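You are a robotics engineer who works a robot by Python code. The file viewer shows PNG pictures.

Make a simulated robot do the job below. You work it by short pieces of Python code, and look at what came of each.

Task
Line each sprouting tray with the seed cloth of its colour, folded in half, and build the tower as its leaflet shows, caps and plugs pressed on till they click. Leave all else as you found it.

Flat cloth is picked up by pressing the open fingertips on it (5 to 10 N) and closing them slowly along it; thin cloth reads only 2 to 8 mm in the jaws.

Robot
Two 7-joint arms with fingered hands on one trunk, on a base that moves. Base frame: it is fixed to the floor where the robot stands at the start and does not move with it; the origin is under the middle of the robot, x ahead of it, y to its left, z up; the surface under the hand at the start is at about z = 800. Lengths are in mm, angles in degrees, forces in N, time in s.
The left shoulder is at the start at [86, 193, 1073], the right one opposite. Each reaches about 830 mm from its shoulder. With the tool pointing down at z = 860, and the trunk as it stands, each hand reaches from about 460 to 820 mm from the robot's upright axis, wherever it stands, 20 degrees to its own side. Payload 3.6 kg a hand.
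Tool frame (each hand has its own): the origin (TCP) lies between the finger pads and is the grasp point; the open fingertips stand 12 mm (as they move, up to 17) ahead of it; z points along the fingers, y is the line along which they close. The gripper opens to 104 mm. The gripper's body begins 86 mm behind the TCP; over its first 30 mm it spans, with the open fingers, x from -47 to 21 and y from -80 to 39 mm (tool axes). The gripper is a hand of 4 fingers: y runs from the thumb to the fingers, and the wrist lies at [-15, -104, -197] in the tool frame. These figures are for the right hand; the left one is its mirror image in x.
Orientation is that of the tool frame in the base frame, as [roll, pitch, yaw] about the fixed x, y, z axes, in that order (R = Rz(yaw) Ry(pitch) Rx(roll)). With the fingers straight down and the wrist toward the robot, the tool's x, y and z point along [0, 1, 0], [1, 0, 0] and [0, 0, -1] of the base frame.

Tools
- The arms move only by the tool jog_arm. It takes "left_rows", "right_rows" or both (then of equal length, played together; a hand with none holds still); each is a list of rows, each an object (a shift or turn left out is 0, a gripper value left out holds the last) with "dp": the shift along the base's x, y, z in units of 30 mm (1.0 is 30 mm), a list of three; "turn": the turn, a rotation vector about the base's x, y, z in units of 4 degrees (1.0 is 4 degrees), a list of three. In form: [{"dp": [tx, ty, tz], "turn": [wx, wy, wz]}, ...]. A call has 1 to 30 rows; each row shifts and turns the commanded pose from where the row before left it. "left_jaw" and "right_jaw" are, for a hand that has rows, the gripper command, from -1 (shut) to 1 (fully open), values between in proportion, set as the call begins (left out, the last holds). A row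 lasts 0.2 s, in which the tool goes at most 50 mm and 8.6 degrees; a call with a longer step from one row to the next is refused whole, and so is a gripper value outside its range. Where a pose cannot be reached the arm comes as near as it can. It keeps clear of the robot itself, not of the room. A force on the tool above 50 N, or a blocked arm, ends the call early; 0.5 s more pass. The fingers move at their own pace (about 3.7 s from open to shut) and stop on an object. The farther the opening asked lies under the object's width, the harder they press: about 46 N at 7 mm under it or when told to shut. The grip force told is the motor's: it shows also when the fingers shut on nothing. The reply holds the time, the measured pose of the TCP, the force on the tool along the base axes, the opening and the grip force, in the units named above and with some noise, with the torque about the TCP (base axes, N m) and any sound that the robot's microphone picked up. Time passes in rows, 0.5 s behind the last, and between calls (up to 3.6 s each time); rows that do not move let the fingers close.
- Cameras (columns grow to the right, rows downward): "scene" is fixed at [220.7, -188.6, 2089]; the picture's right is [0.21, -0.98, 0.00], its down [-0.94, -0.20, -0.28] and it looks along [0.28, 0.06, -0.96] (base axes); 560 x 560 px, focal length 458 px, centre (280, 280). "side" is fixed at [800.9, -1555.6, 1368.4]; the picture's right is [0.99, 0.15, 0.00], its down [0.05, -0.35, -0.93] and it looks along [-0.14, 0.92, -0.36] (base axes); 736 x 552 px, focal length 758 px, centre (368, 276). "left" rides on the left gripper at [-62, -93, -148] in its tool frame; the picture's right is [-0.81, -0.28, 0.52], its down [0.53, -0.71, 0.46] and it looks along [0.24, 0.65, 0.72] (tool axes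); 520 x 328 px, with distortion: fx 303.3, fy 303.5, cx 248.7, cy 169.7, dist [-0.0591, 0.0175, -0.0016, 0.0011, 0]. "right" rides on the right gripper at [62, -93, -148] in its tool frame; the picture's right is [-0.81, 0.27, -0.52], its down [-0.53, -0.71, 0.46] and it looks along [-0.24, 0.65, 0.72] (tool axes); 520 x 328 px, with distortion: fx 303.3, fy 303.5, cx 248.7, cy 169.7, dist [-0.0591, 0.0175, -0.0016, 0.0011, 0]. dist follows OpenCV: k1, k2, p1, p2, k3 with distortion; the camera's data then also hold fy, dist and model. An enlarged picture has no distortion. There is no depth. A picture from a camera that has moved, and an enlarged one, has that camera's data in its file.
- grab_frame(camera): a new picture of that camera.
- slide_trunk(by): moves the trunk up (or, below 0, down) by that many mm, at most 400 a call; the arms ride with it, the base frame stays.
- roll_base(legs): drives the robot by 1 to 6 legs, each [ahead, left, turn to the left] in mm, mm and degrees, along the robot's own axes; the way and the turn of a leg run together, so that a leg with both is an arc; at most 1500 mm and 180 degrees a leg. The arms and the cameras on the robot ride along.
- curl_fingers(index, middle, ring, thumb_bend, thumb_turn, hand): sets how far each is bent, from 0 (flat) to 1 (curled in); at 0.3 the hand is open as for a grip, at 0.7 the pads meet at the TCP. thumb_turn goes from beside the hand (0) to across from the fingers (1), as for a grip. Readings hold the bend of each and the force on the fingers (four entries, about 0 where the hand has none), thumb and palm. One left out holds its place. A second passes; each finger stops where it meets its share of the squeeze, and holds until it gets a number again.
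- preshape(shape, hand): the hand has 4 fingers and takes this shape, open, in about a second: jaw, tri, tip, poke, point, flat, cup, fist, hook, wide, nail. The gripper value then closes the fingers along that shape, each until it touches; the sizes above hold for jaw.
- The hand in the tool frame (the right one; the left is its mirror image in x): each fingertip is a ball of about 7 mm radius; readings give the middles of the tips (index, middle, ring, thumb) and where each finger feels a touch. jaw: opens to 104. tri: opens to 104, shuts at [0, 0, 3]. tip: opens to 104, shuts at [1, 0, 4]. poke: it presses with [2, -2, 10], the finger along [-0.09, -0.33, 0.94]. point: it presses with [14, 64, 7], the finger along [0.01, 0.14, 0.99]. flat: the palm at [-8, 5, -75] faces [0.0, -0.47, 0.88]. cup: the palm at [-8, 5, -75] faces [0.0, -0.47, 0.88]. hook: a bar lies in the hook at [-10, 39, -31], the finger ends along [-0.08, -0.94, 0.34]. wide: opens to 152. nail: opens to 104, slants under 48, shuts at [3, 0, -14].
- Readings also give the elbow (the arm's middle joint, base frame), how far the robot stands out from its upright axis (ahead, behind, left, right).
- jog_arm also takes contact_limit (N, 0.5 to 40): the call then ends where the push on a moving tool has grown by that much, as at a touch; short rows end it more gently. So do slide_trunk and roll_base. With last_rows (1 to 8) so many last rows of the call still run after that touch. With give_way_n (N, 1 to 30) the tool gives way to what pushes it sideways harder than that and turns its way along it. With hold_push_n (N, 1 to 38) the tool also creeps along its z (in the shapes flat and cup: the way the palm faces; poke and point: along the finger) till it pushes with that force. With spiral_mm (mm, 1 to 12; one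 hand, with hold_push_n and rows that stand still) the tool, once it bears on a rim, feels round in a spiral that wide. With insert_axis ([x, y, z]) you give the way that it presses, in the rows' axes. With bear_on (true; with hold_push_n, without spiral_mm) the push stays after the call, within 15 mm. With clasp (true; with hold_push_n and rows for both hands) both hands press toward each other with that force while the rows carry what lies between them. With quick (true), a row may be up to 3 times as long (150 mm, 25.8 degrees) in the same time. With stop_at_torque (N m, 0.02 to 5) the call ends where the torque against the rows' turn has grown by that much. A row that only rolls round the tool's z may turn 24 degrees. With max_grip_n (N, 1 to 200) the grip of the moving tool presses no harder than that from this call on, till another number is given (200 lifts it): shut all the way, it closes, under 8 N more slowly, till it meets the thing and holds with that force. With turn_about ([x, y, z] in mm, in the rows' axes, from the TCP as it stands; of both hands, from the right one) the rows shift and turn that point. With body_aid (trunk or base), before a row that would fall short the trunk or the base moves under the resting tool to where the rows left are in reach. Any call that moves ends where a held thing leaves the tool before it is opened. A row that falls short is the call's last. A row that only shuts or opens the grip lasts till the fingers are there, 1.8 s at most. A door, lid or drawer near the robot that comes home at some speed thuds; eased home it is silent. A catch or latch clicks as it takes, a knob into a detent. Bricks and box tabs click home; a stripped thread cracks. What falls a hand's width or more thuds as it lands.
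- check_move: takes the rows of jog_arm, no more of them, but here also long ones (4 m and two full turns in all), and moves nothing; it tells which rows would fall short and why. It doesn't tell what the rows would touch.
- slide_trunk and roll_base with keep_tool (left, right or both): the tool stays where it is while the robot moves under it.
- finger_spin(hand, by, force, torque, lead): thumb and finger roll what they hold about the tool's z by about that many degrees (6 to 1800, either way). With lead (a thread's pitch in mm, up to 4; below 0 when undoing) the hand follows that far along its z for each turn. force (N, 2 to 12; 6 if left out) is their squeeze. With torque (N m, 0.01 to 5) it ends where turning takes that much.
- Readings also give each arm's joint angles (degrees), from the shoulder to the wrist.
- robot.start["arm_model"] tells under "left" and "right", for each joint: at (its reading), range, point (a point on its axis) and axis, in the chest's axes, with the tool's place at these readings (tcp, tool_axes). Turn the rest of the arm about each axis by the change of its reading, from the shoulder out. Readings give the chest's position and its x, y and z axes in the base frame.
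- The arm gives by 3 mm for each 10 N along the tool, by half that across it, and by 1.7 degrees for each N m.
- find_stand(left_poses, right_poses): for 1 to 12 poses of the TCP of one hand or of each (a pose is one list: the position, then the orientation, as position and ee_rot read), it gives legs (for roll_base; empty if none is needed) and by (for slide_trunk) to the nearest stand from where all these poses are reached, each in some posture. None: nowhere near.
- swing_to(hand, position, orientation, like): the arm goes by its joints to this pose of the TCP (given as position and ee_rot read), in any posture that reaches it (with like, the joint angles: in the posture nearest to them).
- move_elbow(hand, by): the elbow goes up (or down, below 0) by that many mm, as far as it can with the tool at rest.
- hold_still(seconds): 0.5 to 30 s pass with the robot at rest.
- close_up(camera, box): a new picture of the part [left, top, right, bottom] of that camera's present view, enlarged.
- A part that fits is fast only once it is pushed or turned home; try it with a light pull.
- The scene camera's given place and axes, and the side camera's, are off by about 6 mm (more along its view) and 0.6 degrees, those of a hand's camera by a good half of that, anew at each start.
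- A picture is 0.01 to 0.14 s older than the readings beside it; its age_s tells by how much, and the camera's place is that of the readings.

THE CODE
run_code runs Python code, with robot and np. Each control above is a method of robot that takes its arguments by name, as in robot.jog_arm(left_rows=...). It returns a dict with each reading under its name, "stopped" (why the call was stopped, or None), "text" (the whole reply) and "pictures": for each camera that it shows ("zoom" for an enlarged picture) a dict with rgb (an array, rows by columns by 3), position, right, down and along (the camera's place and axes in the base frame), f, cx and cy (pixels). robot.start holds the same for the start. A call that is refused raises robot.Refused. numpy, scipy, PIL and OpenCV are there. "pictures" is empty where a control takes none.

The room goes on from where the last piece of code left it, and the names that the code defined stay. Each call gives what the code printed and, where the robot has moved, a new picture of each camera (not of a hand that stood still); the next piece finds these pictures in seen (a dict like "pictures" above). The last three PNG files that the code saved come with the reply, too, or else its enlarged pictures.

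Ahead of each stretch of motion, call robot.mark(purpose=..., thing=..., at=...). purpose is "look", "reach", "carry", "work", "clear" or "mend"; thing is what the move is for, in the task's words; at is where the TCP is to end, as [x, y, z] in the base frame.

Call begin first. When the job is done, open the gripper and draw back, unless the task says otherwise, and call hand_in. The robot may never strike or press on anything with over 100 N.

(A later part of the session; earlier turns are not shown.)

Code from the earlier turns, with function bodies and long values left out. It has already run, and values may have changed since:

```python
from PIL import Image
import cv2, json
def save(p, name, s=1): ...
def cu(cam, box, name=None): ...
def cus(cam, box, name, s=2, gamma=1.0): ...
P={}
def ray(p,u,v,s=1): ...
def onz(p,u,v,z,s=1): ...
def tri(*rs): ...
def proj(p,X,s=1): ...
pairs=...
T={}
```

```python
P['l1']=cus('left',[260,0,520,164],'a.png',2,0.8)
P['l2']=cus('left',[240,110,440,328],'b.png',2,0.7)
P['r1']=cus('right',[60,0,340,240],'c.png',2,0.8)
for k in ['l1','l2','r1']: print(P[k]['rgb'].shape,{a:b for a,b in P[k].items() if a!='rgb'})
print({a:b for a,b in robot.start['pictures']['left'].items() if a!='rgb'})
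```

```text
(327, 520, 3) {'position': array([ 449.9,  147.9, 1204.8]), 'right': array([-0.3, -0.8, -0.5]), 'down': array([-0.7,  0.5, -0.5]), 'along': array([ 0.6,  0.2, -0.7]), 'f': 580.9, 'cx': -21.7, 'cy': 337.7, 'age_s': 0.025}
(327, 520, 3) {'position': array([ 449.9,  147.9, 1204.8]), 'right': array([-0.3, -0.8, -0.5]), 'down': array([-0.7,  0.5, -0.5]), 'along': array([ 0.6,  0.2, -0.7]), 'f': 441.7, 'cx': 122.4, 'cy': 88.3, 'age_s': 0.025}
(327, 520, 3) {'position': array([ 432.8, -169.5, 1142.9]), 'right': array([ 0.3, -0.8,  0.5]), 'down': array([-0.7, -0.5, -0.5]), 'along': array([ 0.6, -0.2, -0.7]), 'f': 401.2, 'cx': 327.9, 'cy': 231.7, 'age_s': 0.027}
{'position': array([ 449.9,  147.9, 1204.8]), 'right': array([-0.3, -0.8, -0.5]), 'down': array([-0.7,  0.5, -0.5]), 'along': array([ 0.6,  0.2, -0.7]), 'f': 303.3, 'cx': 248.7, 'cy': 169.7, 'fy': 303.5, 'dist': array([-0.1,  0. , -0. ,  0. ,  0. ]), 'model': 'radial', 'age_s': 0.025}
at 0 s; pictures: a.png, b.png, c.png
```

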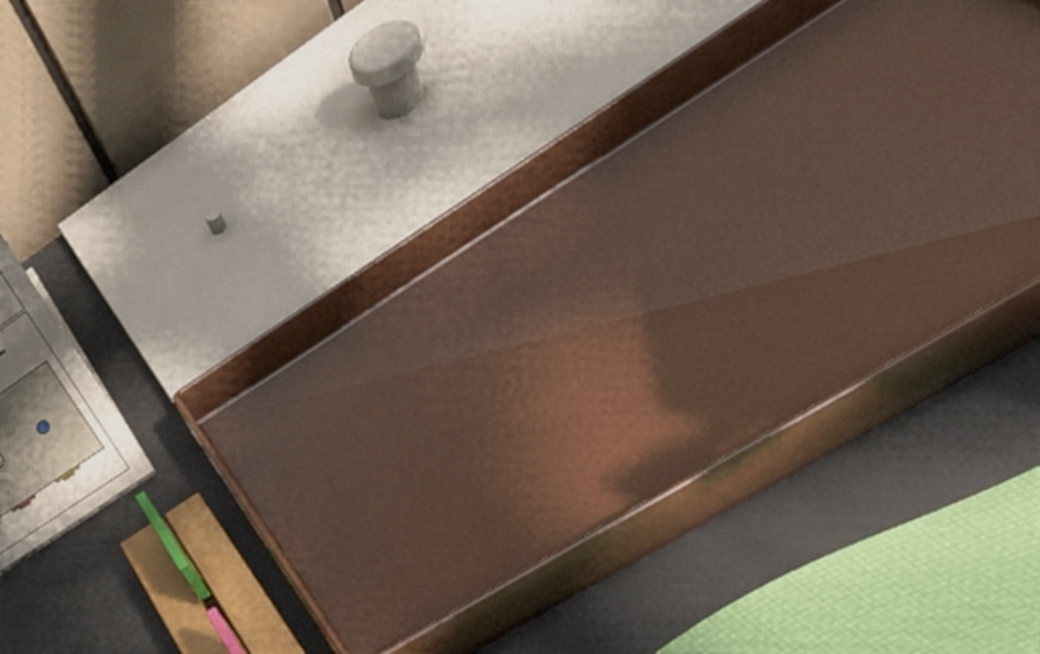

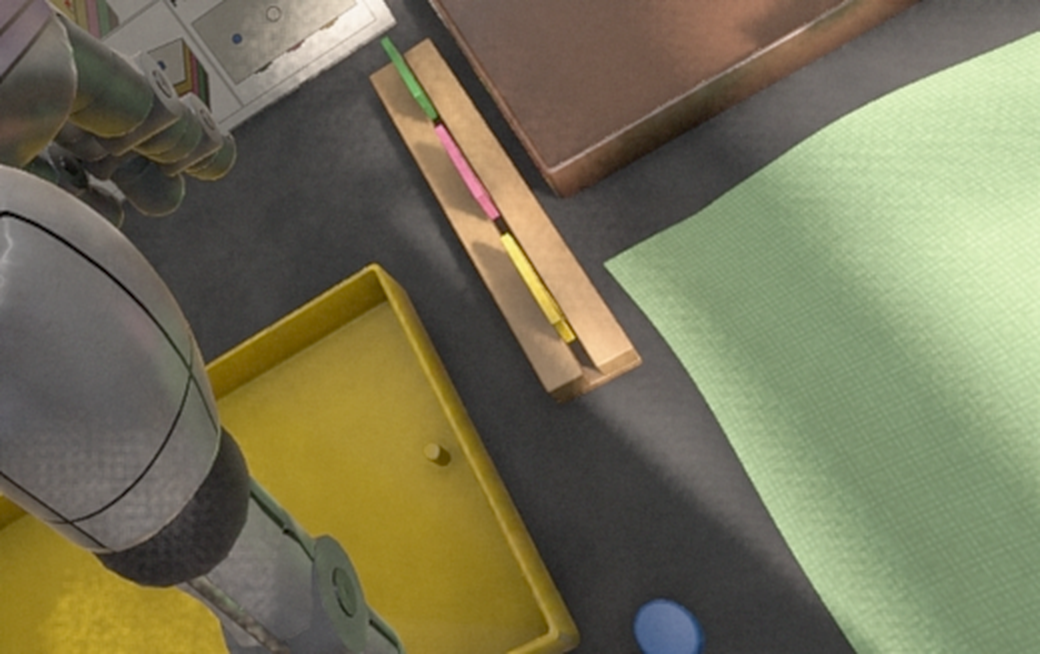

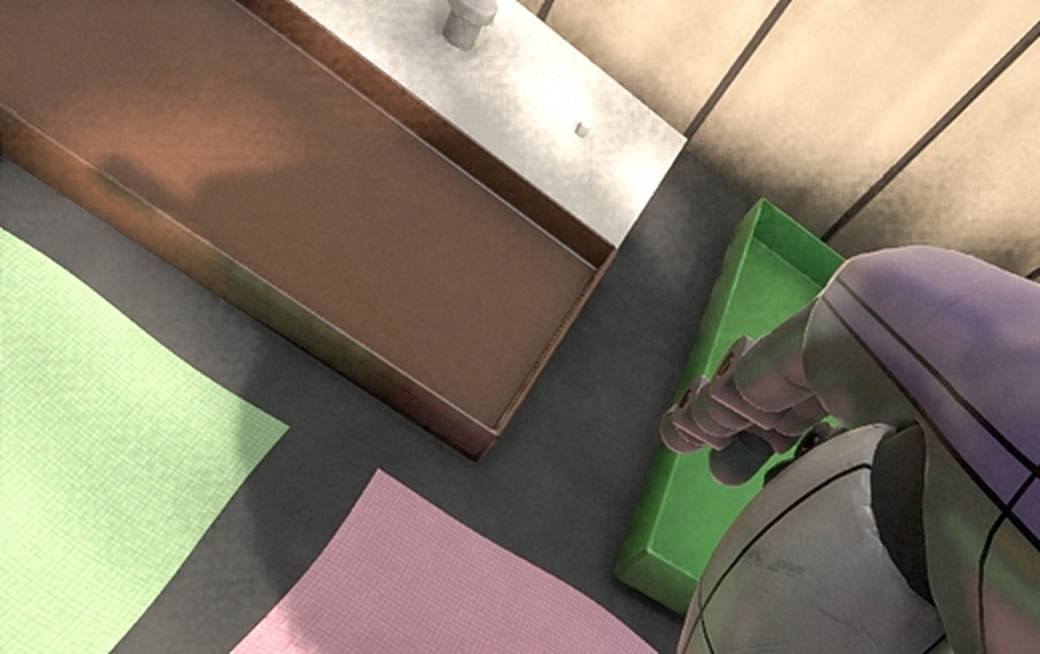

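```python
from scipy.spatial.transform import Rotation as Rot
from scipy.optimize import least_squares
CAM={'s':'scene','d':'side','l':'left','r':'right'}
SC={}  # display scale of each picture
for k in P:
    P[k]['cam']=CAM[k[0]]; SC[k]={'s':1.8,'d':1.5,'l':2,'r':2}[k[0]]
CORR={c:np.zeros(6) for c in CAM.values()}
def cor(p,C=None):
    C=CORR if C is None else C
    c=C[p['cam']]
    R=np.stack([p['right'],p['down'],p['along']],1).astype(float)
    u,_,vt=np.linalg.svd(R); R=u@vt
    R2=R@Rot.from_rotvec(np.radians(c[3:])).as_matrix()
    q=dict(p); q['position']=np.array(p['position'])+R@c[:3]; q['right'],q['down'],q['along']=R2.T
    return q
OBS={k:[a,b] for k,(a,b) in pairs.items()}
def add(k,*o): OBS.setdefault(k,[]).extend(o)
add('l_fl',('l1',59,225)); add('b_fl',('l1',174,397)); add('lab_g_f',('l1',140,493),('l2',386,39))
add('gc_fl',('l2',604,264)); add('y_fr',('l2',377,264)); add('b_nl',('l2',552,170))
add('b2x',)
add('lpegL',('l1',214,216),('s2',448,233),('d2',749,279))
add('ypeg',('l2',433,452),('s1',659,406))
add('b1',('l2',667,630))
add('l_fr',('r1',688,139)); add('b_fr',('r1',616,246)); add('b_nr',('r1',498,435)); add('gc_fr',('r1',290,427),('s4',671,254)); add('pc_fl',('r1',378,469),('s4',752,261))
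add('g_fl',('r1',763,199)); add('g_nl',('r1',646,552)); add('lpegR',('r1',581,125))
add('gc_nl',('s4',72,608),('d4',847,113)); add('gc_nr',('s4',553,721),('d4',762,220)); add('pc_nl',('s4',612,721),('d4',761,227))
add('yc_nr',('s5',832,819),('d4',443,599)); add('yc_fr',('s5',886,323),('d4',921,646)); add('yc_fl',('s5',402,224),('d4',1006,422)); add('pc_fr',('s5',349,219),('d4',1009,402))
del OBS['b2x']
SAMEZ=[['gc_fl','gc_fr','pc_fl','pc_fr','yc_fl','gc_nl','gc_nr','pc_nl','yc_nr','yc_fr'],
 ['g_nl','g_fl','g_fr','g_nr','p_nl','p_fl','p_nr','y_fl','y_fr','y_nr'],['b_nl','b_fl','b_fr','b_nr'],['l_nl','l_fl','l_fr'],['r1','r2','r3'],['b1','b2']]
KNOWN={}
def bundle(verbose=True):
    names=[k for k in OBS if len(OBS[k])>=2 or k in KNOWN]
    X0=[KNOWN[k][0] if k in KNOWN else tri(*[ray(cor(P[a]),u,v,SC[a]) for a,u,v in OBS[k]])[0] for k in names]
    cams=list(CORR); x0=np.concatenate([np.concatenate([CORR[c] for c in cams]),np.ravel(X0)])
    idx={k:i for i,k in enumerate(names)}
    used={}
    for k in names:
        for a,u,v in OBS[k]: used.setdefault(a,[]).append((idx[k],u,v))
    def f(x,split=False):
        C={c:x[6*i:6*i+6] for i,c in enumerate(cams)}; X=x[24:].reshape(-1,3); r=[]; det=[]
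        for a,l in used.items():
            q=cor(P[a],C); l=np.array(l); ii=l[:,0].astype(int)
            uv=proj(q,X[ii],SC[a]); dist=(X[ii]-q['position'])@q['along']
            e=(uv-l[:,1:])/SC[a]/q['f']*dist[:,None]   # mm
            sig=np.sqrt((1.5/SC[a]/q['f']*dist)**2+0.4**2)
            r.append((e/sig[:,None]).ravel()); det+= [(a,names[i],ee) for i,ee in zip(ii,e)]
        for c in cams:
            s=[4,4,6,.45,.45,.45] if c in('scene','side') else [2,2,3,.25,.25,.25]
            r.append(C[c]/s)
        for g in SAMEZ:
            z=np.array([X[idx[k],2] for k in g if k in idx]); r.append((z-z.mean())/0.4)
        for k,(xx,s) in KNOWN.items(): r.append((X[idx[k]]-xx)/s)
        return det if split else np.concatenate(r)
    s=least_squares(f,x0,loss='soft_l1',f_scale=2)
    for i,c in enumerate(cams): CORR[c]=s.x[6*i:6*i+6]
    X=s.x[24:].reshape(-1,3)
    for k in names: T[k]=X[idx[k]]
    if verbose:
        for c in cams: print(c,np.round(CORR[c],2).tolist())
        for a,k,e in f(s.x,True):
            if np.linalg.norm(e)>1.2: print('  res',a,k,e)
bundle()
for k in T: print(k,T[k])
```

```text
scene [-0.58, 2.19, 4.85, -0.27, 0.0, 0.47]
side [2.27, 1.81, -0.03, 0.17, -0.29, 0.09]
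left [-1.11, -0.36, -1.26, -0.07, 0.1, 0.39]
right [0.29, 0.59, -0.14, -0.03, -0.12, -0.09]
  res r1 l_fr [-1.3  0.5]
  res r1 lpegR [ 1.3 -1.3]
  res s2 b_nl [0.6 1.3]
  res s2 lpegR [-0.6  1.9]
  res d4 gc_nr [ 0.8 -5.8]
g_nl [ 650.1 -282.8  840.7]
g_fl [ 977.9 -272.9  840.9]
g_fr [ 983.5 -444.6  841.1]
g_nr [ 655.6 -455.2  841. ]
p_nl [ 682.9 -498.3  840.7]
p_fl [1010.5 -518.6  840.8]
p_nr [ 672.4 -671.6  840.9]
gpeg [ 962.7 -358.   824. ]
gpegb [ 962.9 -358.8  810.1]
b_nl [680.  130.8 829.3]
b_fl [851.8 127.9 829.1]
b_fr [ 842.9 -199.4  829.3]
b_nr [ 670.  -195.1  829.3]
l_nl [867.3 127.8 810.6]
l_fl [1041.8  123.6  810.7]
l_fr [1031.8 -206.5  810.6]
knob [949.  -39.2 843.9]
lpegR [ 946.8 -137.5  819.1]
y_fl [677.7 551.6 840.9]
y_fr [679.4 224.  840.8]
y_nr [506.1 221.  841.1]
r1 [434.8 420.5 819. ]
r2 [405.5 373.7 819. ]
r3 [440.9 272.2 818.9]
b1 [496.  191.1 814.9]
b2 [434.  204.  814.9]
gc_fl [639.  134.2 800.5]
gc_fr [ 632.3 -114.9  800.6]
pc_fl [ 637.  -157.1  800.6]
pc_fr [ 617.7 -405.4  800.7]
yc_fl [ 620.3 -432.9  800.7]
lab_g_f [789.1 162.5 853.9]
lab_y_n [602.9 163.7 853. ]
lpegL [952.8  61.1 819.7]
ypeg [594.  243.1 815.9]
gc_nl [387.  144.2 800.5]
gc_nr [ 379.9 -106.3  800.3]
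pc_nl [ 386.1 -134.8  800.5]
yc_nr [ 366.3 -676.9  800.6]
yc_fr [ 618.1 -682.4  800.5]
at 0 s; pictures: none, as the robot has not moved
```

```python
AM=robot.start['arm_model']
def Rv(axis,deg): return Rot.from_rotvec(np.array(axis)/np.linalg.norm(axis)*np.radians(deg)).as_matrix()
def fk(h,q,pts=False):
    m=AM[h]; R=np.eye(3); t=np.zeros(3); PP=[]; AA=[]
    for i in range(7):
        p=np.array(m['point'][i]); a=np.array(m['axis'][i]); PP.append(R@p+t); AA.append(R@a)
        Ri=Rv(a,q[i]-m['at'][i]); t=t+R@(p-Ri@p); R=R@Ri
    pos=R@np.array(m['tcp'])+t; Rt=R@np.array(m['tool_axes']).T
    return (pos,Rt,PP,AA) if pts else (pos,Rt)
r0=robot.start
Cp=np.array(r0['chest position']); Cr=np.array(r0['chest axes']).T
for h in ['left','right']:
    p,R,PP,AA=fk(h,r0[h+'_joint angles'],True); print(Cp+Cr@p, Rot.from_matrix(Cr@R).as_euler('xyz',degrees=True)); print([ (Cp+Cr@x).round() for x in PP])
q=list(r0['left_joint angles'])
for e in [2,20,60,100,144]:
    q[3]=e; PP=fk('left',q,True)[2]; print(e,np.linalg.norm(PP[5]-PP[1]))
def fs(L=None,R=None):
    kw={}
    if L: kw['left_poses']=L
    if R: kw['right_poses']=R
    r=robot.find_stand(**kw); print(r['text'][:400]); return r
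fs([[425,14,810,180,0,0]],[[595,14,810,180,0,180]])
fs([[715,-364,820,180,0,0]],[[885,-364,820,180,0,180]])
fs([[510,100,810,180,0,90]],[[510,-70,810,180,0,90]])
fs(None,[[817,-450,825,180,0,180]])
fs(None,[[949,-39,835,180,0,90]])
fs([[653,-340,825,180,0,90]],[[917,-450,825,180,0,180]])
```

```text
[ 542.   210.2 1056.7] [-180.     0.    89.9]
[array([  86.,  125., 1073.]), array([  86.,  193., 1073.]), array([ 142.,  267., 1078.]), array([ 292.,  427., 1105.]), array([ 354.,  374., 1158.]), array([ 438.,  225., 1254.]), array([ 471.,  225., 1210.])]
[ 527.  -232.4  994.3] [-180.     0.    90.1]
[array([  86., -125., 1073.]), array([  86., -193., 1073.]), array([ 138., -268., 1053.]), array([ 280., -434., 1022.]), array([ 342., -385., 1077.]), array([ 423., -247., 1191.]), array([ 456., -247., 1148.])]
2 600.963416108592
20 601.0655881020334
60 548.9472896384679
100 430.7773720264611
144 241.97901402241988
legs: [[75.0, 0.0, 0.0]]
by: 0.0
legs: [[300.0, -225.0, 0.0], [0.0, 0.0, 15.0]]
by: 0.0
legs: []
by: 0.0
legs: [[300.0, -225.0, 0.0]]
by: 0.0
legs: [[300.0, 0.0, 0.0]]
by: 0.0
legs: [[375.0, -300.0, 0.0], [0.0, 0.0, 15.0]]
by: 100.0
at 0 s; pictures: scene, side
```

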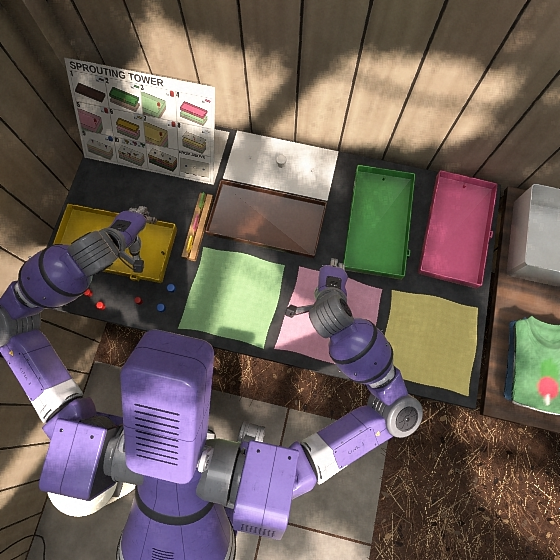

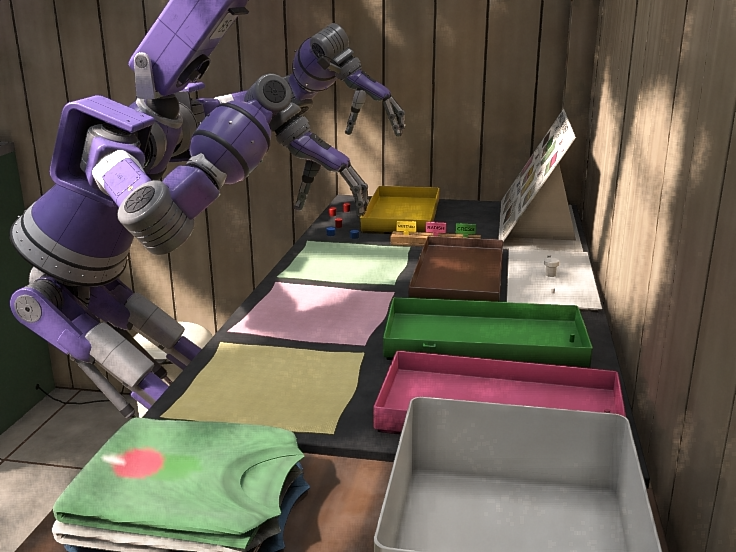

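```python
def ony(p,u,v,y,s=1):
    o,d=ray(p,u,v,s); return o+d*(y-o[1])/d[1]
def onx(p,u,v,x,s=1):
    o,d=ray(p,u,v,s); return o+d*(x-o[0])/d[0]
q=cor(P['d4'])
for uv in [(360,140),(365,100),(28,95),(335,205),(200,235)]: print(uv,ony(q,*uv,0,1.5))
print('hip',ony(q,78,300,-150,1.5),'thigh',ony(q,460,510,-130,1.5))
q=cor(P['s4']); print('edge',onz(q,280,717,800,1.8),onz(q,1000,885,800,1.8),onz(q,0,625,800,1.8))
q=cor(P['s5']); print('corner',onz(q,872,890,800,1.8), onz(cor(P['s3']),957,252,800,1.8))
P['s6']=cus('scene',[20,360,300,560],'a.png',1.8,0.7); P['s6']['cam']='scene'
P['s7']=cus('scene',[20,200,160,340],'b.png',1.8,0.6); P['s7']['cam']='scene'
```

```text
(360, 140) [  3.2   0.  804.7]
(365, 100) [ 11.9   0.  840.2]
(28, 95) [-294.3    0.   830.6]
(335, 205) [-26.5   0.  744.9]
(200, 235) [-154.9   -0.   710.3]
hip [-176.7 -150.   711.3] thigh [ 118.5 -130.   534.7]
edge [354.8  28.2 800. ] [ 346.  -337.3  800. ] [371.4 177.7 800. ]
corner [ 337. -699.  800.] [1023.3 -718.8  800. ]
at 0 s; pictures: a.png, b.png
```

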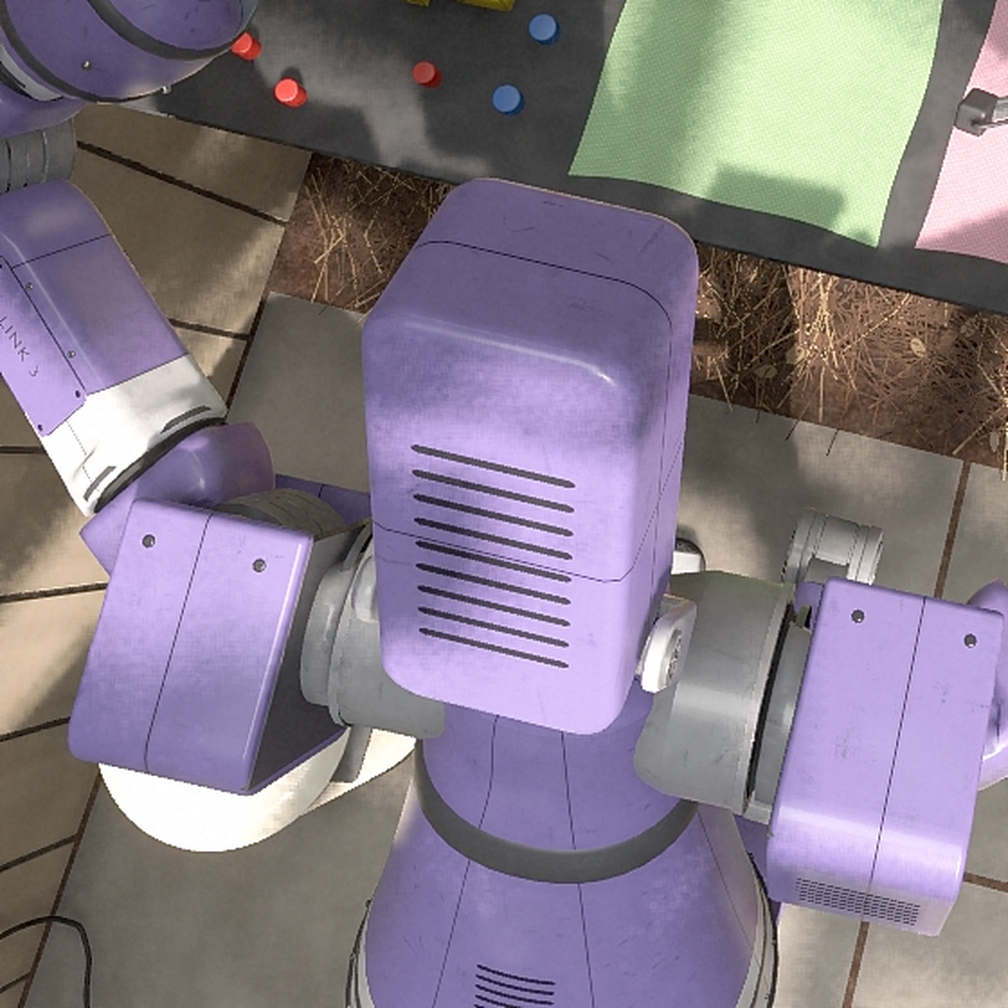

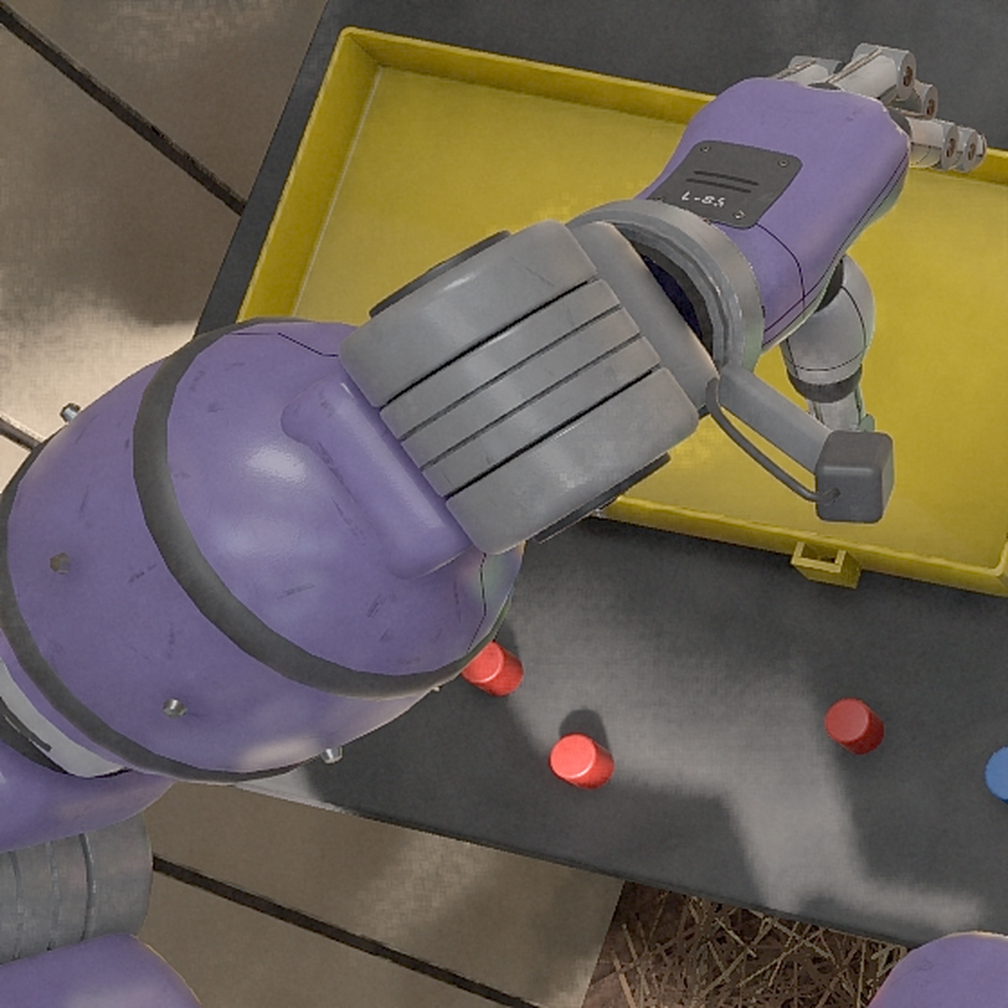

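```python
P['s8']=cus('scene',[30,420,170,560],'a.png',1.6,1.3); P['s8']['cam']='scene'
P['d5']=cus('side',[90,290,250,440],'b.png',1.5,1.0); P['d5']['cam']='side'
q=cor(P['s6'])
for z in [0,100,200,300,400]: print(z,onz(q,100,765,z,1.8),onz(q,215,850,z,1.8),onz(q,415,740,z,1.8),onz(q,835,520,z,1.8),onz(q,690,550,z,1.8))
q=cor(P['d4'])
for z in [0,100,200,300,400]: print(z,onz(q,520,337,z,1.5),onz(q,585,380,z,1.5),onz(q,372,378,z,1.5),onz(q,385,590,z,1.5))
print('wall',onz(q,150,520,0,1.5),onz(q,0,650,0,1.5),onz(q,330,530,0,1.5))
```

```text
0 [-286.7  702.3    0. ] [-344.9  542.9    0. ] [-187.2  352.     0. ] [149.7 -73.5   0. ] [81.2 89.3  0. ]
100 [-262.4  659.5  100. ] [-317.8  507.8  100. ] [-167.7  326.   100. ] [153.1 -79.  100. ] [ 87.9  76.  100. ]
200 [-238.   616.8  200. ] [-290.7  472.7  200. ] [-148.1  300.1  200. ] [156.5 -84.5 200. ] [ 94.5  62.7 200. ]
300 [-213.7  574.1  300. ] [-263.6  437.6  300. ] [-128.6  274.2  300. ] [159.8 -90.  300. ] [101.2  49.3 300. ]
400 [-189.4  531.3  400. ] [-236.5  402.5  400. ] [-109.1  248.3  400. ] [163.2 -95.5 400. ] [107.8  36.  400. ]
0 [-453.5 1340.     0. ] [-295.5 1201.7    0. ] [-620.7 1160.6    0. ] [-332.3  577.1    0. ]
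100 [-361.6 1128.1  100. ] [-215.1 1000.   100. ] [-516.5  961.8  100. ] [-249.3  421.   100. ]
200 [-269.6  916.2  200. ] [-134.7  798.2  200. ] [-412.3  763.1  200. ] [-166.2  264.9  200. ]
300 [-177.7  704.4  300. ] [-54.4 596.4 300. ] [-308.1  564.3  300. ] [-83.1 108.9 300. ]
400 [-85.7 492.5 400. ] [ 26.  394.6 400. ] [-203.9  365.6  400. ] [  0.  -47.2 400. ]
wall [-719.8  699.2    0. ] [-727.6  379.5    0. ] [-469.8  709.5    0. ]
at 0 s; pictures: a.png, b.png
```

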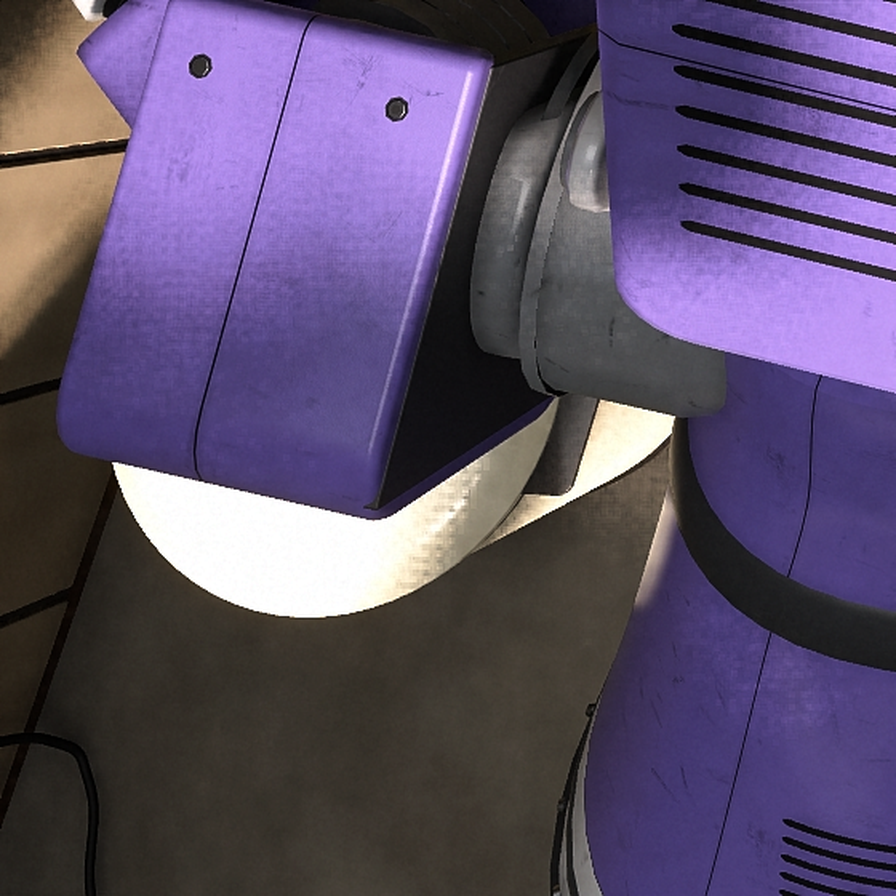

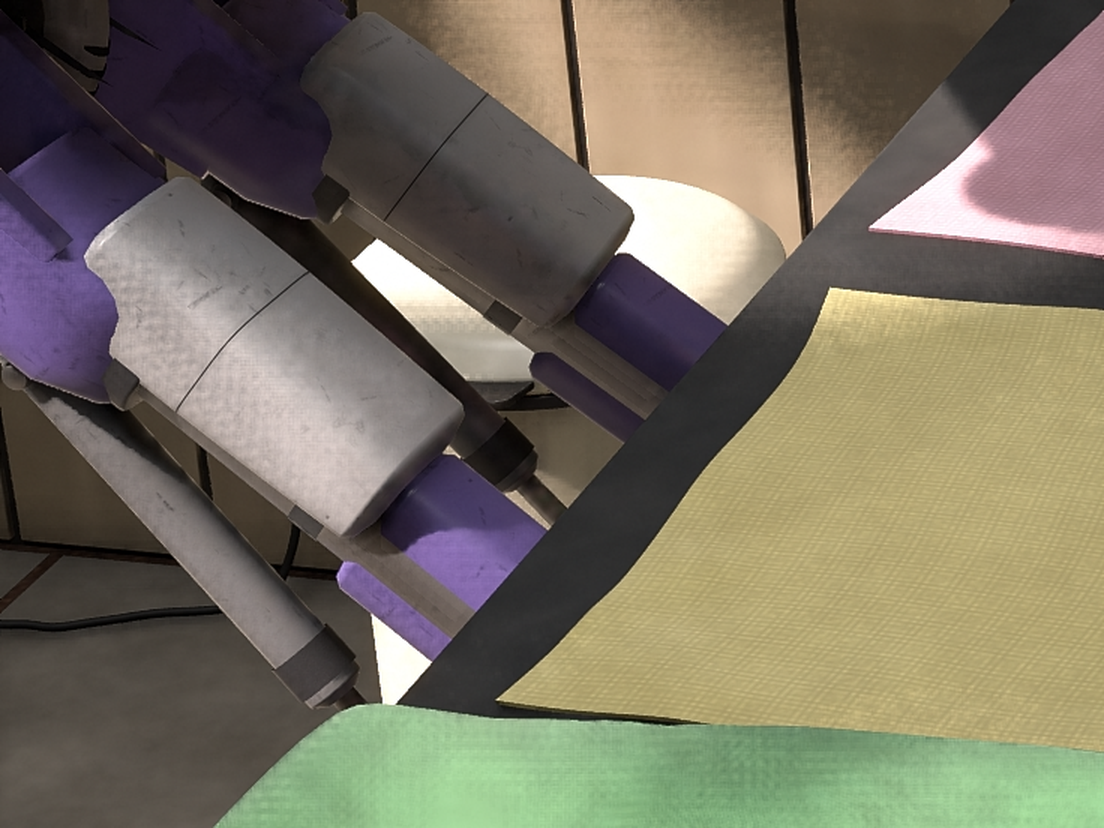

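```python
def Rrpy(r): return Rot.from_euler('xyz',r,degrees=True).as_matrix()
def Rdown(yaw,tilt=0,roll=0):
    # tilt>0: fingers lean toward tool +y (hand body goes to the thumb side); roll: about tool y
    return Rrpy([180,0,yaw])@Rv([1,0,0],-tilt)@Rv([0,1,0],roll)
S=dict(robot.start)
def pose(h,s=None):
    s=S if s is None else s
    return np.array(s[h+'_position'],float), Rrpy(s[h+'_ee_rot'])
def row(p0,R0,p1,R1):
    return {'dp':((np.array(p1)-p0)/30).tolist(),'turn':(np.degrees(Rot.from_matrix(R1@R0.T).as_rotvec())/4).tolist()}
def chk(L=None,R=None,show=True):
    kw={}
    for h,W in (('left',L),('right',R)):
        if W is None: continue
        p,Rm=pose(h); rows=[]
        for p1,R1 in W:
            rows.append(row(p,Rm,p1,R1)); p,Rm=np.array(p1,float),R1
        kw[h+'_rows']=rows
    r=robot.check_move(**kw)
    if show: print(r['text'][:700])
    return r
r=chk([([425,14,950],Rdown(0)),([425,14,810],Rdown(0))],[([595,14,950],Rdown(180)),([595,14,810],Rdown(180))])
print({k:v for k,v in r.items() if k not in('pictures','text')})
r=chk([([595,14,950],Rdown(0)),([595,14,810],Rdown(0))],[([425,14,950],Rdown(180)),([425,14,810],Rdown(180))])
r=chk([([510,104,950],Rdown(90)),([510,104,810],Rdown(90))],[([510,-76,950],Rdown(90)),([510,-76,810],Rdown(90))])
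```

```text
right hand would fall short: row 1, 2 (row 1: joint 7 at its end (1 is at the shoulder); short by 123.0 mm and 43.0 degrees; another posture of the arm reaches the last pose; with body_aid the robot looks for a place from which the rows are in reach)
left fingertips at the last pose, as now bent (base frame): [[419.0, -44.0, 807.0], [436.0, -45.0, 806.0], [453.0, -46.0, 810.0], [425.0, 73.0, 808.0]]
right fingertips at the last pose, as now bent (base frame): [[589.0, 72.0, 807.0], [606.0, 73.0, 806.0], [623.0, 73.0, 810.0], [595.0, -45.0, 808.0]]
{'stopped': None, 'right hand would fall short': 'row 1, 2 (row 1: joint 7 at its end (1 is at the shoulder); short by 123.0 mm and 43.0 degrees; another posture of the arm reaches the last pose; with body_aid the robot looks for a place from which the rows are in reach)', 'left fingertips at the last pose, as now bent (base frame)': [[419.0, -44.0, 807.0], [436.0, -45.0, 806.0], [453.0, -46.0, 810.0], [425.0, 73.0, 808.0]], 'right fingertips at the last pose, as now bent (base frame)': [[589.0, 72.0, 807.0], [606.0, 73.0, 806.0], [623.0, 73.0, 810.0], [595.0, -45.0, 808.0]]}
right hand would fall short: row 1, 2 (row 1: joint 7 at its end (1 is at the shoulder); short by 72.0 mm and 24.0 degrees; another posture of the arm reaches the last pose; with body_aid the robot looks for a place from which the rows are in reach)
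left fingertips at the last pose, as now bent (base frame): [[589.0, -44.0, 807.0], [606.0, -45.0, 806.0], [623.0, -46.0, 810.0], [595.0, 73.0, 808.0]]
right fingertips at the last pose, as now bent (base frame): [[419.0, 72.0, 807.0], [436.0, 73.0, 806.0], [453.0, 73.0, 810.0], [425.0, -45.0, 808.0]]
every row is in reach
left fingertips at the last pose, as now bent (base frame): [[568.0, 98.0, 807.0], [569.0, 115.0, 806.0], [570.0, 132.0, 810.0], [451.0, 104.0, 808.0]]
right fingertips at the last pose, as now bent (base frame): [[568.0, -70.0, 807.0], [569.0, -87.0, 806.0], [569.0, -104.0, 810.0], [451.0, -76.0, 808.0]]
at 0 s; pictures: scene, side
```

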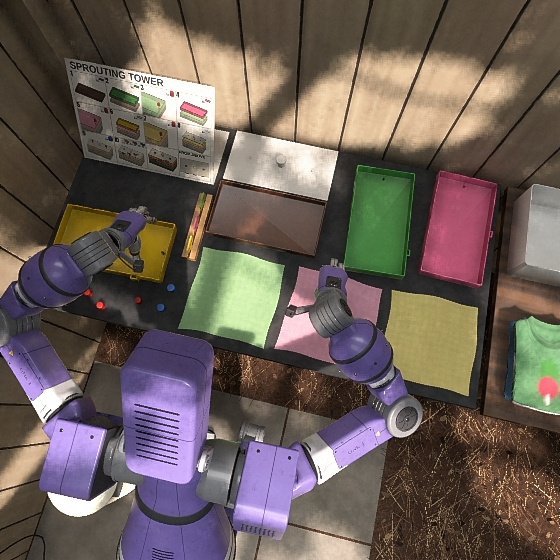

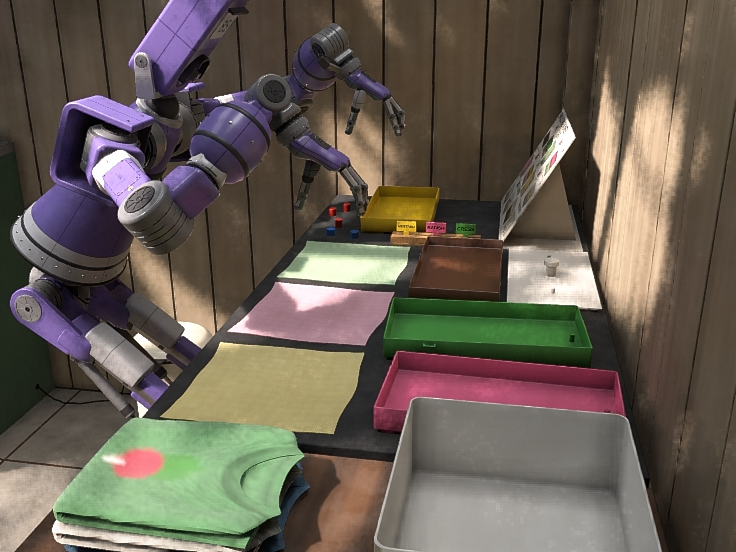

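```python
CH0=(np.array([69.7-1.8*0,0,1083.8]),Cr.copy())
def chest(base,ch=None):
    c,R=CH0 if ch is None else ch
    Rz=Rv([0,0,1],base[2]); return np.array([base[0],base[1],0])+Rz@c, Rz@R
def ik(h,p,R,q0,base=(0,0,0),ch=None,qref=None,it=120,w=0.03):
    c,Rc=chest(base,ch); pt=Rc.T@(np.array(p,float)-c); Rt=Rc.T@R
    lo,hi=np.array(AM[h]['range']).T; q=np.array(q0,float); mid=(lo+hi)/2; half=(hi-lo)/2
    for k in range(it):
        pos,Rq,PP,AA=fk(h,q,True)
        e=np.concatenate([(pt-pos)/300,Rot.from_matrix(Rt@Rq.T).as_rotvec()])
        J=np.array([np.concatenate([np.cross(a,pos-pp)/300,a]) for pp,a in zip(PP,AA)]).T
        Ji=J.T@np.linalg.inv(J@J.T+1e-3*np.eye(6))
        g=-((q-mid)/half)**5*0.5
        if qref is not None: g=g+np.radians(np.array(qref)-q)*w
        if k>it-15: g=g*0
        dq=Ji@e+(np.eye(7)-Ji@J)@g
        n=np.abs(dq).max()
        if n>0.3: dq*=0.3/n
        q=np.clip(q+np.degrees(dq),lo,hi)
    pos,Rq,PP,AA=fk(h,q,True)
    err=np.linalg.norm(pt-pos); er=np.degrees(np.linalg.norm(Rot.from_matrix(Rt@Rq.T).as_rotvec()))
    return dict(q=q,err=err,er=er,marg=np.minimum(q-lo,hi-q).min(),elbow=c+Rc@PP[3],wrist=c+Rc@PP[5],d=np.linalg.norm(PP[5]-PP[1]))
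QN=[90,50,-45,100,62,-85,45]
def show(h,p,R,base=(0,0,0),q0=QN,ch=None,tag=''):
    s=ik(h,p,R,q0,base,ch,qref=q0); print(tag,h,np.round(p),'q',s['q'].round(),'err %.1f %.1f marg %.0f d %.0f'%(s['err'],s['er'],s['marg'],s['d']),'elb',s['elbow'].round()); return s
show('right',[527,-232.7,994.4],Rdown(90),q0=[102.9,53.8,-38.6,117.7,62.4,-102.6,45.9])
for z in (812,980):
    show('left',[420,14,z],Rdown(0)); show('right',[600,14,z],Rdown(180))
    show('left',[510,104,z],Rdown(90)); show('right',[510,-76,z],Rdown(90))
for b in [(290,-364,0),(290,-330,10),(290,-300,15)]:
  for z in (822,960):
    show('left',[710,-364,z],Rdown(2),b,tag=b); show('right',[890,-364,z],Rdown(182),b,tag=b)
for b in [(285,-594,0),(285,-550,10),(285,-500,15)]:
  for z in (822,960):
    show('left',[734,-590,z],Rdown(-3.5),b,tag=b); show('right',[914,-600,z],Rdown(176.5),b,tag=b)
```

```text
right [ 527. -233.  994.] q [121.  62. -63. 118.  70. -90.  51.] err 0.0 0.0 marg 25 d 361 elb [ 257. -456. 1078.]
 left [420  14 812] q [ 92.  40. -64. 117.  83. -70. -21.] err 0.0 0.0 marg 27 d 362 elb [310. 372. 947.]
 right [600  14 812] q [102.  15. -59.  63.  88. -77. -52.] err 0.0 0.0 marg 38 d 542 elb [ 377. -250.  970.]
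 left [510 104 812] q [101.  45. -76. 124.  39. -87.  75.] err 0.0 0.0 marg 20 d 334 elb [311. 392. 984.]
 right [510 -76 812] q [104.  40. -79. 122.  39. -89.  79.] err 0.0 0.0 marg 22 d 341 elb [ 330. -369.  987.]
 left [420  14 980] q [114.  37. -57. 115. 102. -82. -12.] err 0.0 0.0 marg 29 d 372 elb [ 350.  359. 1041.]
 right [600  14 980] q [120.  14. -58.  60.  97. -88. -44.] err 0.0 0.0 marg 27 d 549 elb [ 395. -244. 1067.]
 left [510 104 980] q [131.  44. -76. 122.  67. -94.  74.] err 0.0 0.0 marg 21 d 344 elb [ 328.  389. 1107.]
 right [510 -76 980] q [132.  39. -78. 120.  67. -95.  78.] err 0.0 0.0 marg 20 d 351 elb [ 343. -367. 1115.]
(290, -364, 0) left [ 710 -364  822] q [ 94.  38. -65. 118.  81. -70. -16.] err 0.0 0.0 marg 26 d 360 elb [609.  -1. 951.]
(290, -364, 0) right [ 890 -364  822] q [103.  17. -58.  63.  90. -79. -54.] err 0.0 0.0 marg 36 d 542 elb [ 667. -622.  976.]
(290, -364, 0) left [ 710 -364  960] q [112.  35. -59. 116.  97. -79.  -8.] err 0.0 0.0 marg 28 d 366 elb [ 642.  -11. 1031.]
(290, -364, 0) right [ 890 -364  960] q [118.  16. -58.  61.  98. -88. -47.] err 0.0 0.0 marg 27 d 546 elb [ 683. -618. 1055.]
(290, -330, 10) left [ 710 -364  822] q [ 99.  19. -71. 106.  80. -70. -18.] err 0.0 0.0 marg 38 d 406 elb [603.  -4. 950.]
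(290, -330, 10) right [ 890 -364  822] q [ 97.  37. -53.  78.  93. -79. -51.] err 0.0 0.0 marg 36 d 504 elb [ 675. -631.  968.]
(290, -330, 10) left [ 710 -364  960] q [115.  16. -64. 105.  95. -78. -11.] err 0.0 0.0 marg 37 d 412 elb [ 631.  -11. 1038.]
(290, -330, 10) right [ 890 -364  960] q [114.  37. -56.  76. 102. -89. -43.] err 0.0 0.0 marg 26 d 509 elb [ 695. -627. 1044.]
(290, -300, 15) left [ 710 -364  822] q [101.   8. -74.  99.  80. -70. -18.] err 0.0 0.0 marg 31 d 435 elb [601.  -4. 955.]
(290, -300, 15) right [ 890 -364  822] q [ 92.  49. -49.  83.  96. -79. -53.] err 0.0 0.0 marg 36 d 488 elb [ 671. -626.  970.]
(290, -300, 15) left [ 710 -364  960] q [117.   5. -67.  97.  94. -77. -12.] err 0.0 0.0 marg 28 d 440 elb [ 625.  -10. 1046.]
(290, -300, 15) right [ 890 -364  960] q [112.  49. -53.  82. 105. -89. -44.] err 0.0 0.0 marg 26 d 493 elb [ 692. -621. 1041.]
(285, -594, 0) left [ 734 -590  822] q [ 95.  35. -63. 109.  87. -73. -28.] err 0.0 0.0 marg 35 d 397 elb [ 614. -243.  952.]
(285, -594, 0) right [ 914 -600  822] q [104.  14. -56.  55.  87. -78. -55.] err 0.0 0.0 marg 37 d 560 elb [ 667. -837.  983.]
(285, -594, 0) left [ 734 -590  960] q [112.  33. -59. 107. 101. -82. -20.] err 0.0 0.0 marg 33 d 402 elb [ 643. -252. 1030.]
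(285, -594, 0) right [ 914 -600  960] q [119.  13. -57.  53.  94. -88. -48.] err 0.0 0.0 marg 27 d 564 elb [ 681. -833. 1062.]
(285, -550, 10) left [ 734 -590  822] q [100.  14. -70.  96.  85. -73. -30.] err 0.0 0.0 marg 37 d 445 elb [ 609. -245.  955.]
(285, -550, 10) right [ 914 -600  822] q [ 98.  36. -52.  71.  91. -79. -52.] err 0.0 0.0 marg 36 d 522 elb [ 674. -846.  971.]
(285, -550, 10) left [ 734 -590  960] q [116.  12. -64.  95.  98. -81. -23.] err 0.0 0.0 marg 34 d 450 elb [ 634. -252. 1040.]
(285, -550, 10) right [ 914 -600  960] q [115.  36. -55.  69.  99. -88. -44.] err 0.0 0.0 marg 27 d 526 elb [ 693. -842. 1047.]
(285, -500, 15) left [ 734 -590  822] q [102.  -0. -74.  85.  84. -71. -30.] err 0.0 0.0 marg 23 d 481 elb [ 609. -243.  965.]
(285, -500, 15) right [ 914 -600  822] q [ 92.  50. -47.  76.  96. -80. -55.] err 0.0 0.0 marg 35 d 509 elb [ 665. -829.  974.]
(285, -500, 15) left [ 734 -590  960] q [119.  -2. -67.  84.  97. -78. -24.] err 0.0 0.0 marg 21 d 486 elb [ 628. -248. 1053.]
(285, -500, 15) right [ 914 -600  960] q [112.  51. -53.  74. 103. -90. -47.] err 0.0 0.0 marg 25 d 513 elb [ 685. -826. 1045.]
at 0 s; pictures: none, as the robot has not moved
```

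```python
from scipy.interpolate import PchipInterpolator, CubicSpline
from scipy.spatial.transform import Slerp
def ortho(p,x0,x1,y0,y1,z,res=1.0):
    # top view: rows = -x, cols = -y
    xs=np.arange(x1,x0,-res); ys=np.arange(y1,y0,-res)
    G=np.stack(np.meshgrid(xs,ys,indexing='ij'),-1); X=np.concatenate([G,np.full(G.shape[:2]+(1,),z)],-1).reshape(-1,3)
    uv=proj(cor(p),X).reshape(len(xs),len(ys),2).astype(np.float32)
    return cv2.remap(np.asarray(p['rgb']),uv[...,0],uv[...,1],cv2.INTER_CUBIC)
def grid(im,x1,y1,res,step=50):
    im=im.copy(); H,W=im.shape[:2]
    for x in range(int(np.floor(x1/step))*step,int(x1-H*res),-step):
        r=int(round((x1-x)/res)); im[r,::4]=(0,255,255); cv2.putText(im,str(x),(2,r-2),0,0.4,(0,255,255),1)
    for y in range(int(np.floor(y1/step))*step,int(y1-W*res),-step):
        c=int(round((y1-y)/res)); im[::4,c]=(0,255,255); cv2.putText(im,str(y),(c+2,12),0,0.4,(0,255,255),1)
    return im
im=ortho(P['s4'],350,680,-150,180,800.5,0.4); Image.fromarray(grid(im,680,180,0.4)).save('a.png')
m=(im[...,1].astype(int)-im[...,2]>20)&(im[...,1]>im[...,0])
for x in range(395,640,20):
    r=int((680-x)/0.4); c=np.where(m[r])[0]; print(x,180-c.min()*0.4,180-c.max()*0.4,180-(c.min()+c.max())*0.2)
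sc=dict(robot.start['pictures']['scene'],cam='scene'); sd=dict(robot.start['pictures']['side'],cam='side')
print('bin',tri(ray(cor(sc),531,185),ray(cor(sd),626,414)),tri(ray(cor(sc),523,274),ray(cor(sd),413,398)))
print('leaflet top',tri(ray(cor(sc),215,87),ray(cor(sd),576,139)),tri(ray(cor(sc),65,58),ray(cor(sd),563,110)))
print('shirts',tri(ray(cor(sc),516,320),ray(cor(sd),296,432)))
```

```text
395 144.0 -105.19999999999999 19.399999999999977
415 142.0 -105.60000000000002 18.19999999999999
435 140.8 -107.19999999999999 16.799999999999983
455 140.0 -109.60000000000002 15.199999999999989
475 139.6 -112.80000000000001 13.399999999999977
495 140.0 -115.60000000000002 12.199999999999989
515 138.4 -117.19999999999999 10.599999999999994
535 136.4 -117.60000000000002 9.399999999999977
555 134.0 -117.19999999999999 8.399999999999977
575 132.8 -115.60000000000002 8.599999999999994
595 132.4 -114.80000000000001 8.799999999999983
615 133.2 -114.0 9.599999999999994
635 135.2 -60.400000000000006 37.400000000000006
bin (array([ 976.1, -758.4,  907.4]), array([2.5, 2.5])) (array([ 718.8, -752.8,  900.3]), array([13.4, 13.4]))
leaflet top (array([ 996.9,  149.9, 1061.1]), array([0.7, 0.7])) (array([1003.7,  568.2, 1063.5]), array([1.4, 1.4]))
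shirts (array([ 588. , -765.8,  852.8]), array([0.3, 0.3]))
at 0 s; pictures: a.png
```

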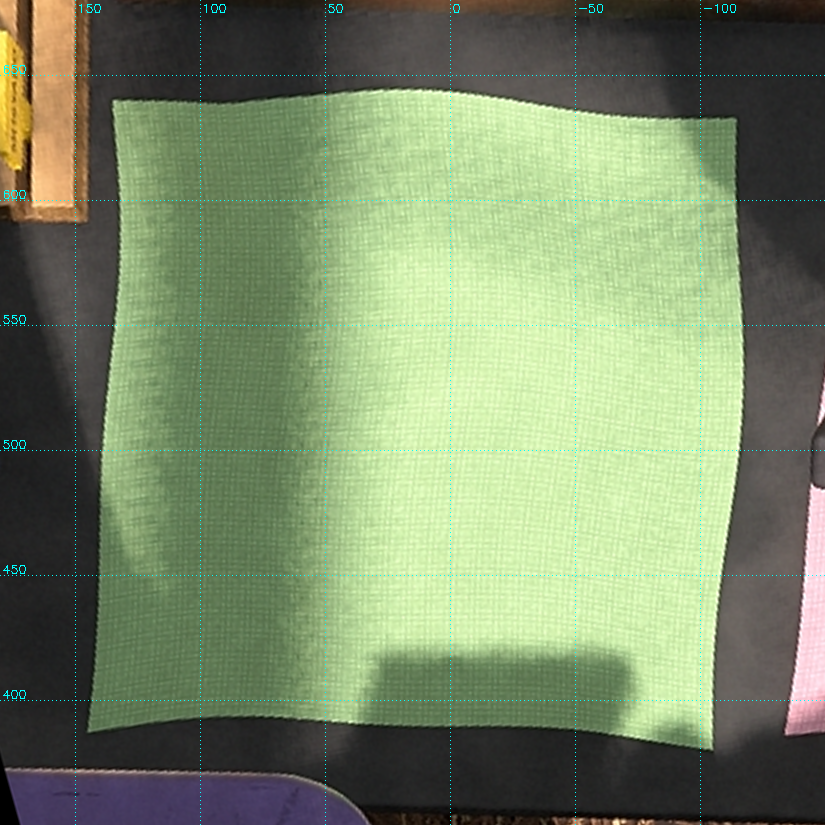

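```python
def upd(r,show=True,hands=('left','right')):
    for k,v in r.items():
        if k not in ('pictures',): S[k]=v
    if show:
        for h in hands:
            print(h,np.array(S[h+'_position']),np.array(S[h+'_ee_rot']),'F',np.array(S[h+'_wrist_force']),'T',S[h+'_wrist_torque'],'w',S[h+'_width'],'g',S[h+'_gripper_force'],'ff',S[h+'_finger forces'],'q',np.round(S[h+'_joint angles']).astype(int).tolist(),'elb',S[h+'_elbow'])
        print('t',S['time_s'],'base',S['robot x, y, heading'],'chest',S['chest position'],'stopped',r.get('stopped'))
        std={'pictures','text','stopped','time_s','trunk travel left (down, up)','robot x, y, heading','stands out','chest position','chest axes'}
        for k,v in r.items():
            if k not in std and not any(k==h+'_'+n for h in('left','right') for n in ['position','ee_rot','wrist_force','wrist_torque','width','gripper_force','shape','bend','finger forces','fingertips','joint angles','elbow']): print('  >>',k,v)
    return r
def jaw(w,full=104): return float(np.clip(2*w/full-1,-1,1))
def plan(W,v=35,wv=7,n=None,start=None,ease=True):
    # W: dict hand -> list of (p,R) way points (same count); gives rows along a smooth path
    hs=list(W); pts={h:[(start or {}).get(h) or pose(h)]+[(np.array(p,float),R) for p,R in W[h]] for h in hs}
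    m=len(pts[hs[0]])
    seg=[max(max(np.linalg.norm(pts[h][i+1][0]-pts[h][i][0])/v,np.degrees(Rot.from_matrix(pts[h][i+1][1]@pts[h][i][1].T).magnitude())/wv,0.3) for h in hs) for i in range(m-1)]
    t=np.concatenate([[0],np.cumsum(seg)]); N=n or int(np.ceil(t[-1]*1.15+(1.5 if ease else 0)))
    wt=np.ones(N)
    if ease and N>=4: wt[0]=0.4; wt[-1]=0.3; wt[-2]=0.7; wt[1]=min(wt[1],0.8)
    s=np.concatenate([[0],np.cumsum(wt)])/wt.sum()*t[-1]; s[-1]=t[-1]
    out={}
    for h in hs:
        pp=PchipInterpolator(t,np.array([a for a,b in pts[h]]))(s); RR=Slerp(t,Rot.from_matrix([b for a,b in pts[h]]))(np.clip(s,0,t[-1])).as_matrix()
        out[h]=[row(pp[i],RR[i],pp[i+1],RR[i+1]) for i in range(N)]
    return out
def run(rows,still=0,show=True,check=True,**kw):
    rows={h:r+[{'dp':[0,0,0]}]*still for h,r in rows.items()}
    N=len(next(iter(rows.values())))
    for i in range(0,N,30):
        a={h+'_rows':r[i:i+30] for h,r in rows.items()}
        if check:
            c=robot.check_move(**a)
            if 'fall short' in c['text']: print(c['text'][:600]); raise RuntimeError('short')
        r=robot.jog_arm(**a,**kw); upd(r,show and (i+30>=N or r['stopped']),list(rows))
        if r['stopped']: break
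    return r
def move(L=None,R=None,v=35,wv=7,n=None,still=0,start=None,**kw):
    W={h:w for h,w in (('left',L),('right',R)) if w}
    return run(plan(W,v,wv,n,start),still,**kw)
def rpy(R): return Rot.from_matrix(R).as_euler('xyz',degrees=True).tolist()
s=show('right',[602,9,900],Rdown(177.6))
robot.mark(purpose='reach',thing='green seed cloth',at=[602,9,810])
try:
    r=upd(robot.swing_to(hand='right',position=[602,9,900],orientation=rpy(Rdown(177.6)),like=s['q'].tolist()))
except robot.Refused as e: print('refused',e)
```

```text
right [602   9 900] q [111.  17. -59.  66.  92. -82. -44.] err 0.0 0.0 marg 33 d 536 elb [ 387. -259. 1017.]
left [ 542.2  210.6 1056.8] [-180.     0.1   90. ] F [-0.2 -0.1  0.1] T [0.01, -0.03, 0.01] w 103.7 g 0.1 ff [0.0, 0.0, 0.1, 0.0, 0.0, 0.0] q [129, 53, -62, 109, 73, -98, 50] elb [292.0, 427.0, 1105.0]
right [601.4   9.3 900.3] [-179.8    0.1  177.5] F [-0.1  0.   0.2] T [-0.02, -0.02, -0.02] w 103.8 g 0.0 ff [0.1, 0.1, 0.0, 0.1, 0.2, 0.0] q [111, 17, -59, 66, 92, -82, -43] elb [387.0, -260.0, 1018.0]
t 6.1 base [1.8, 2.0, -0.0] chest [69.7, 0.0, 1083.9] stopped None
at 6 s; pictures: scene, right, side
```

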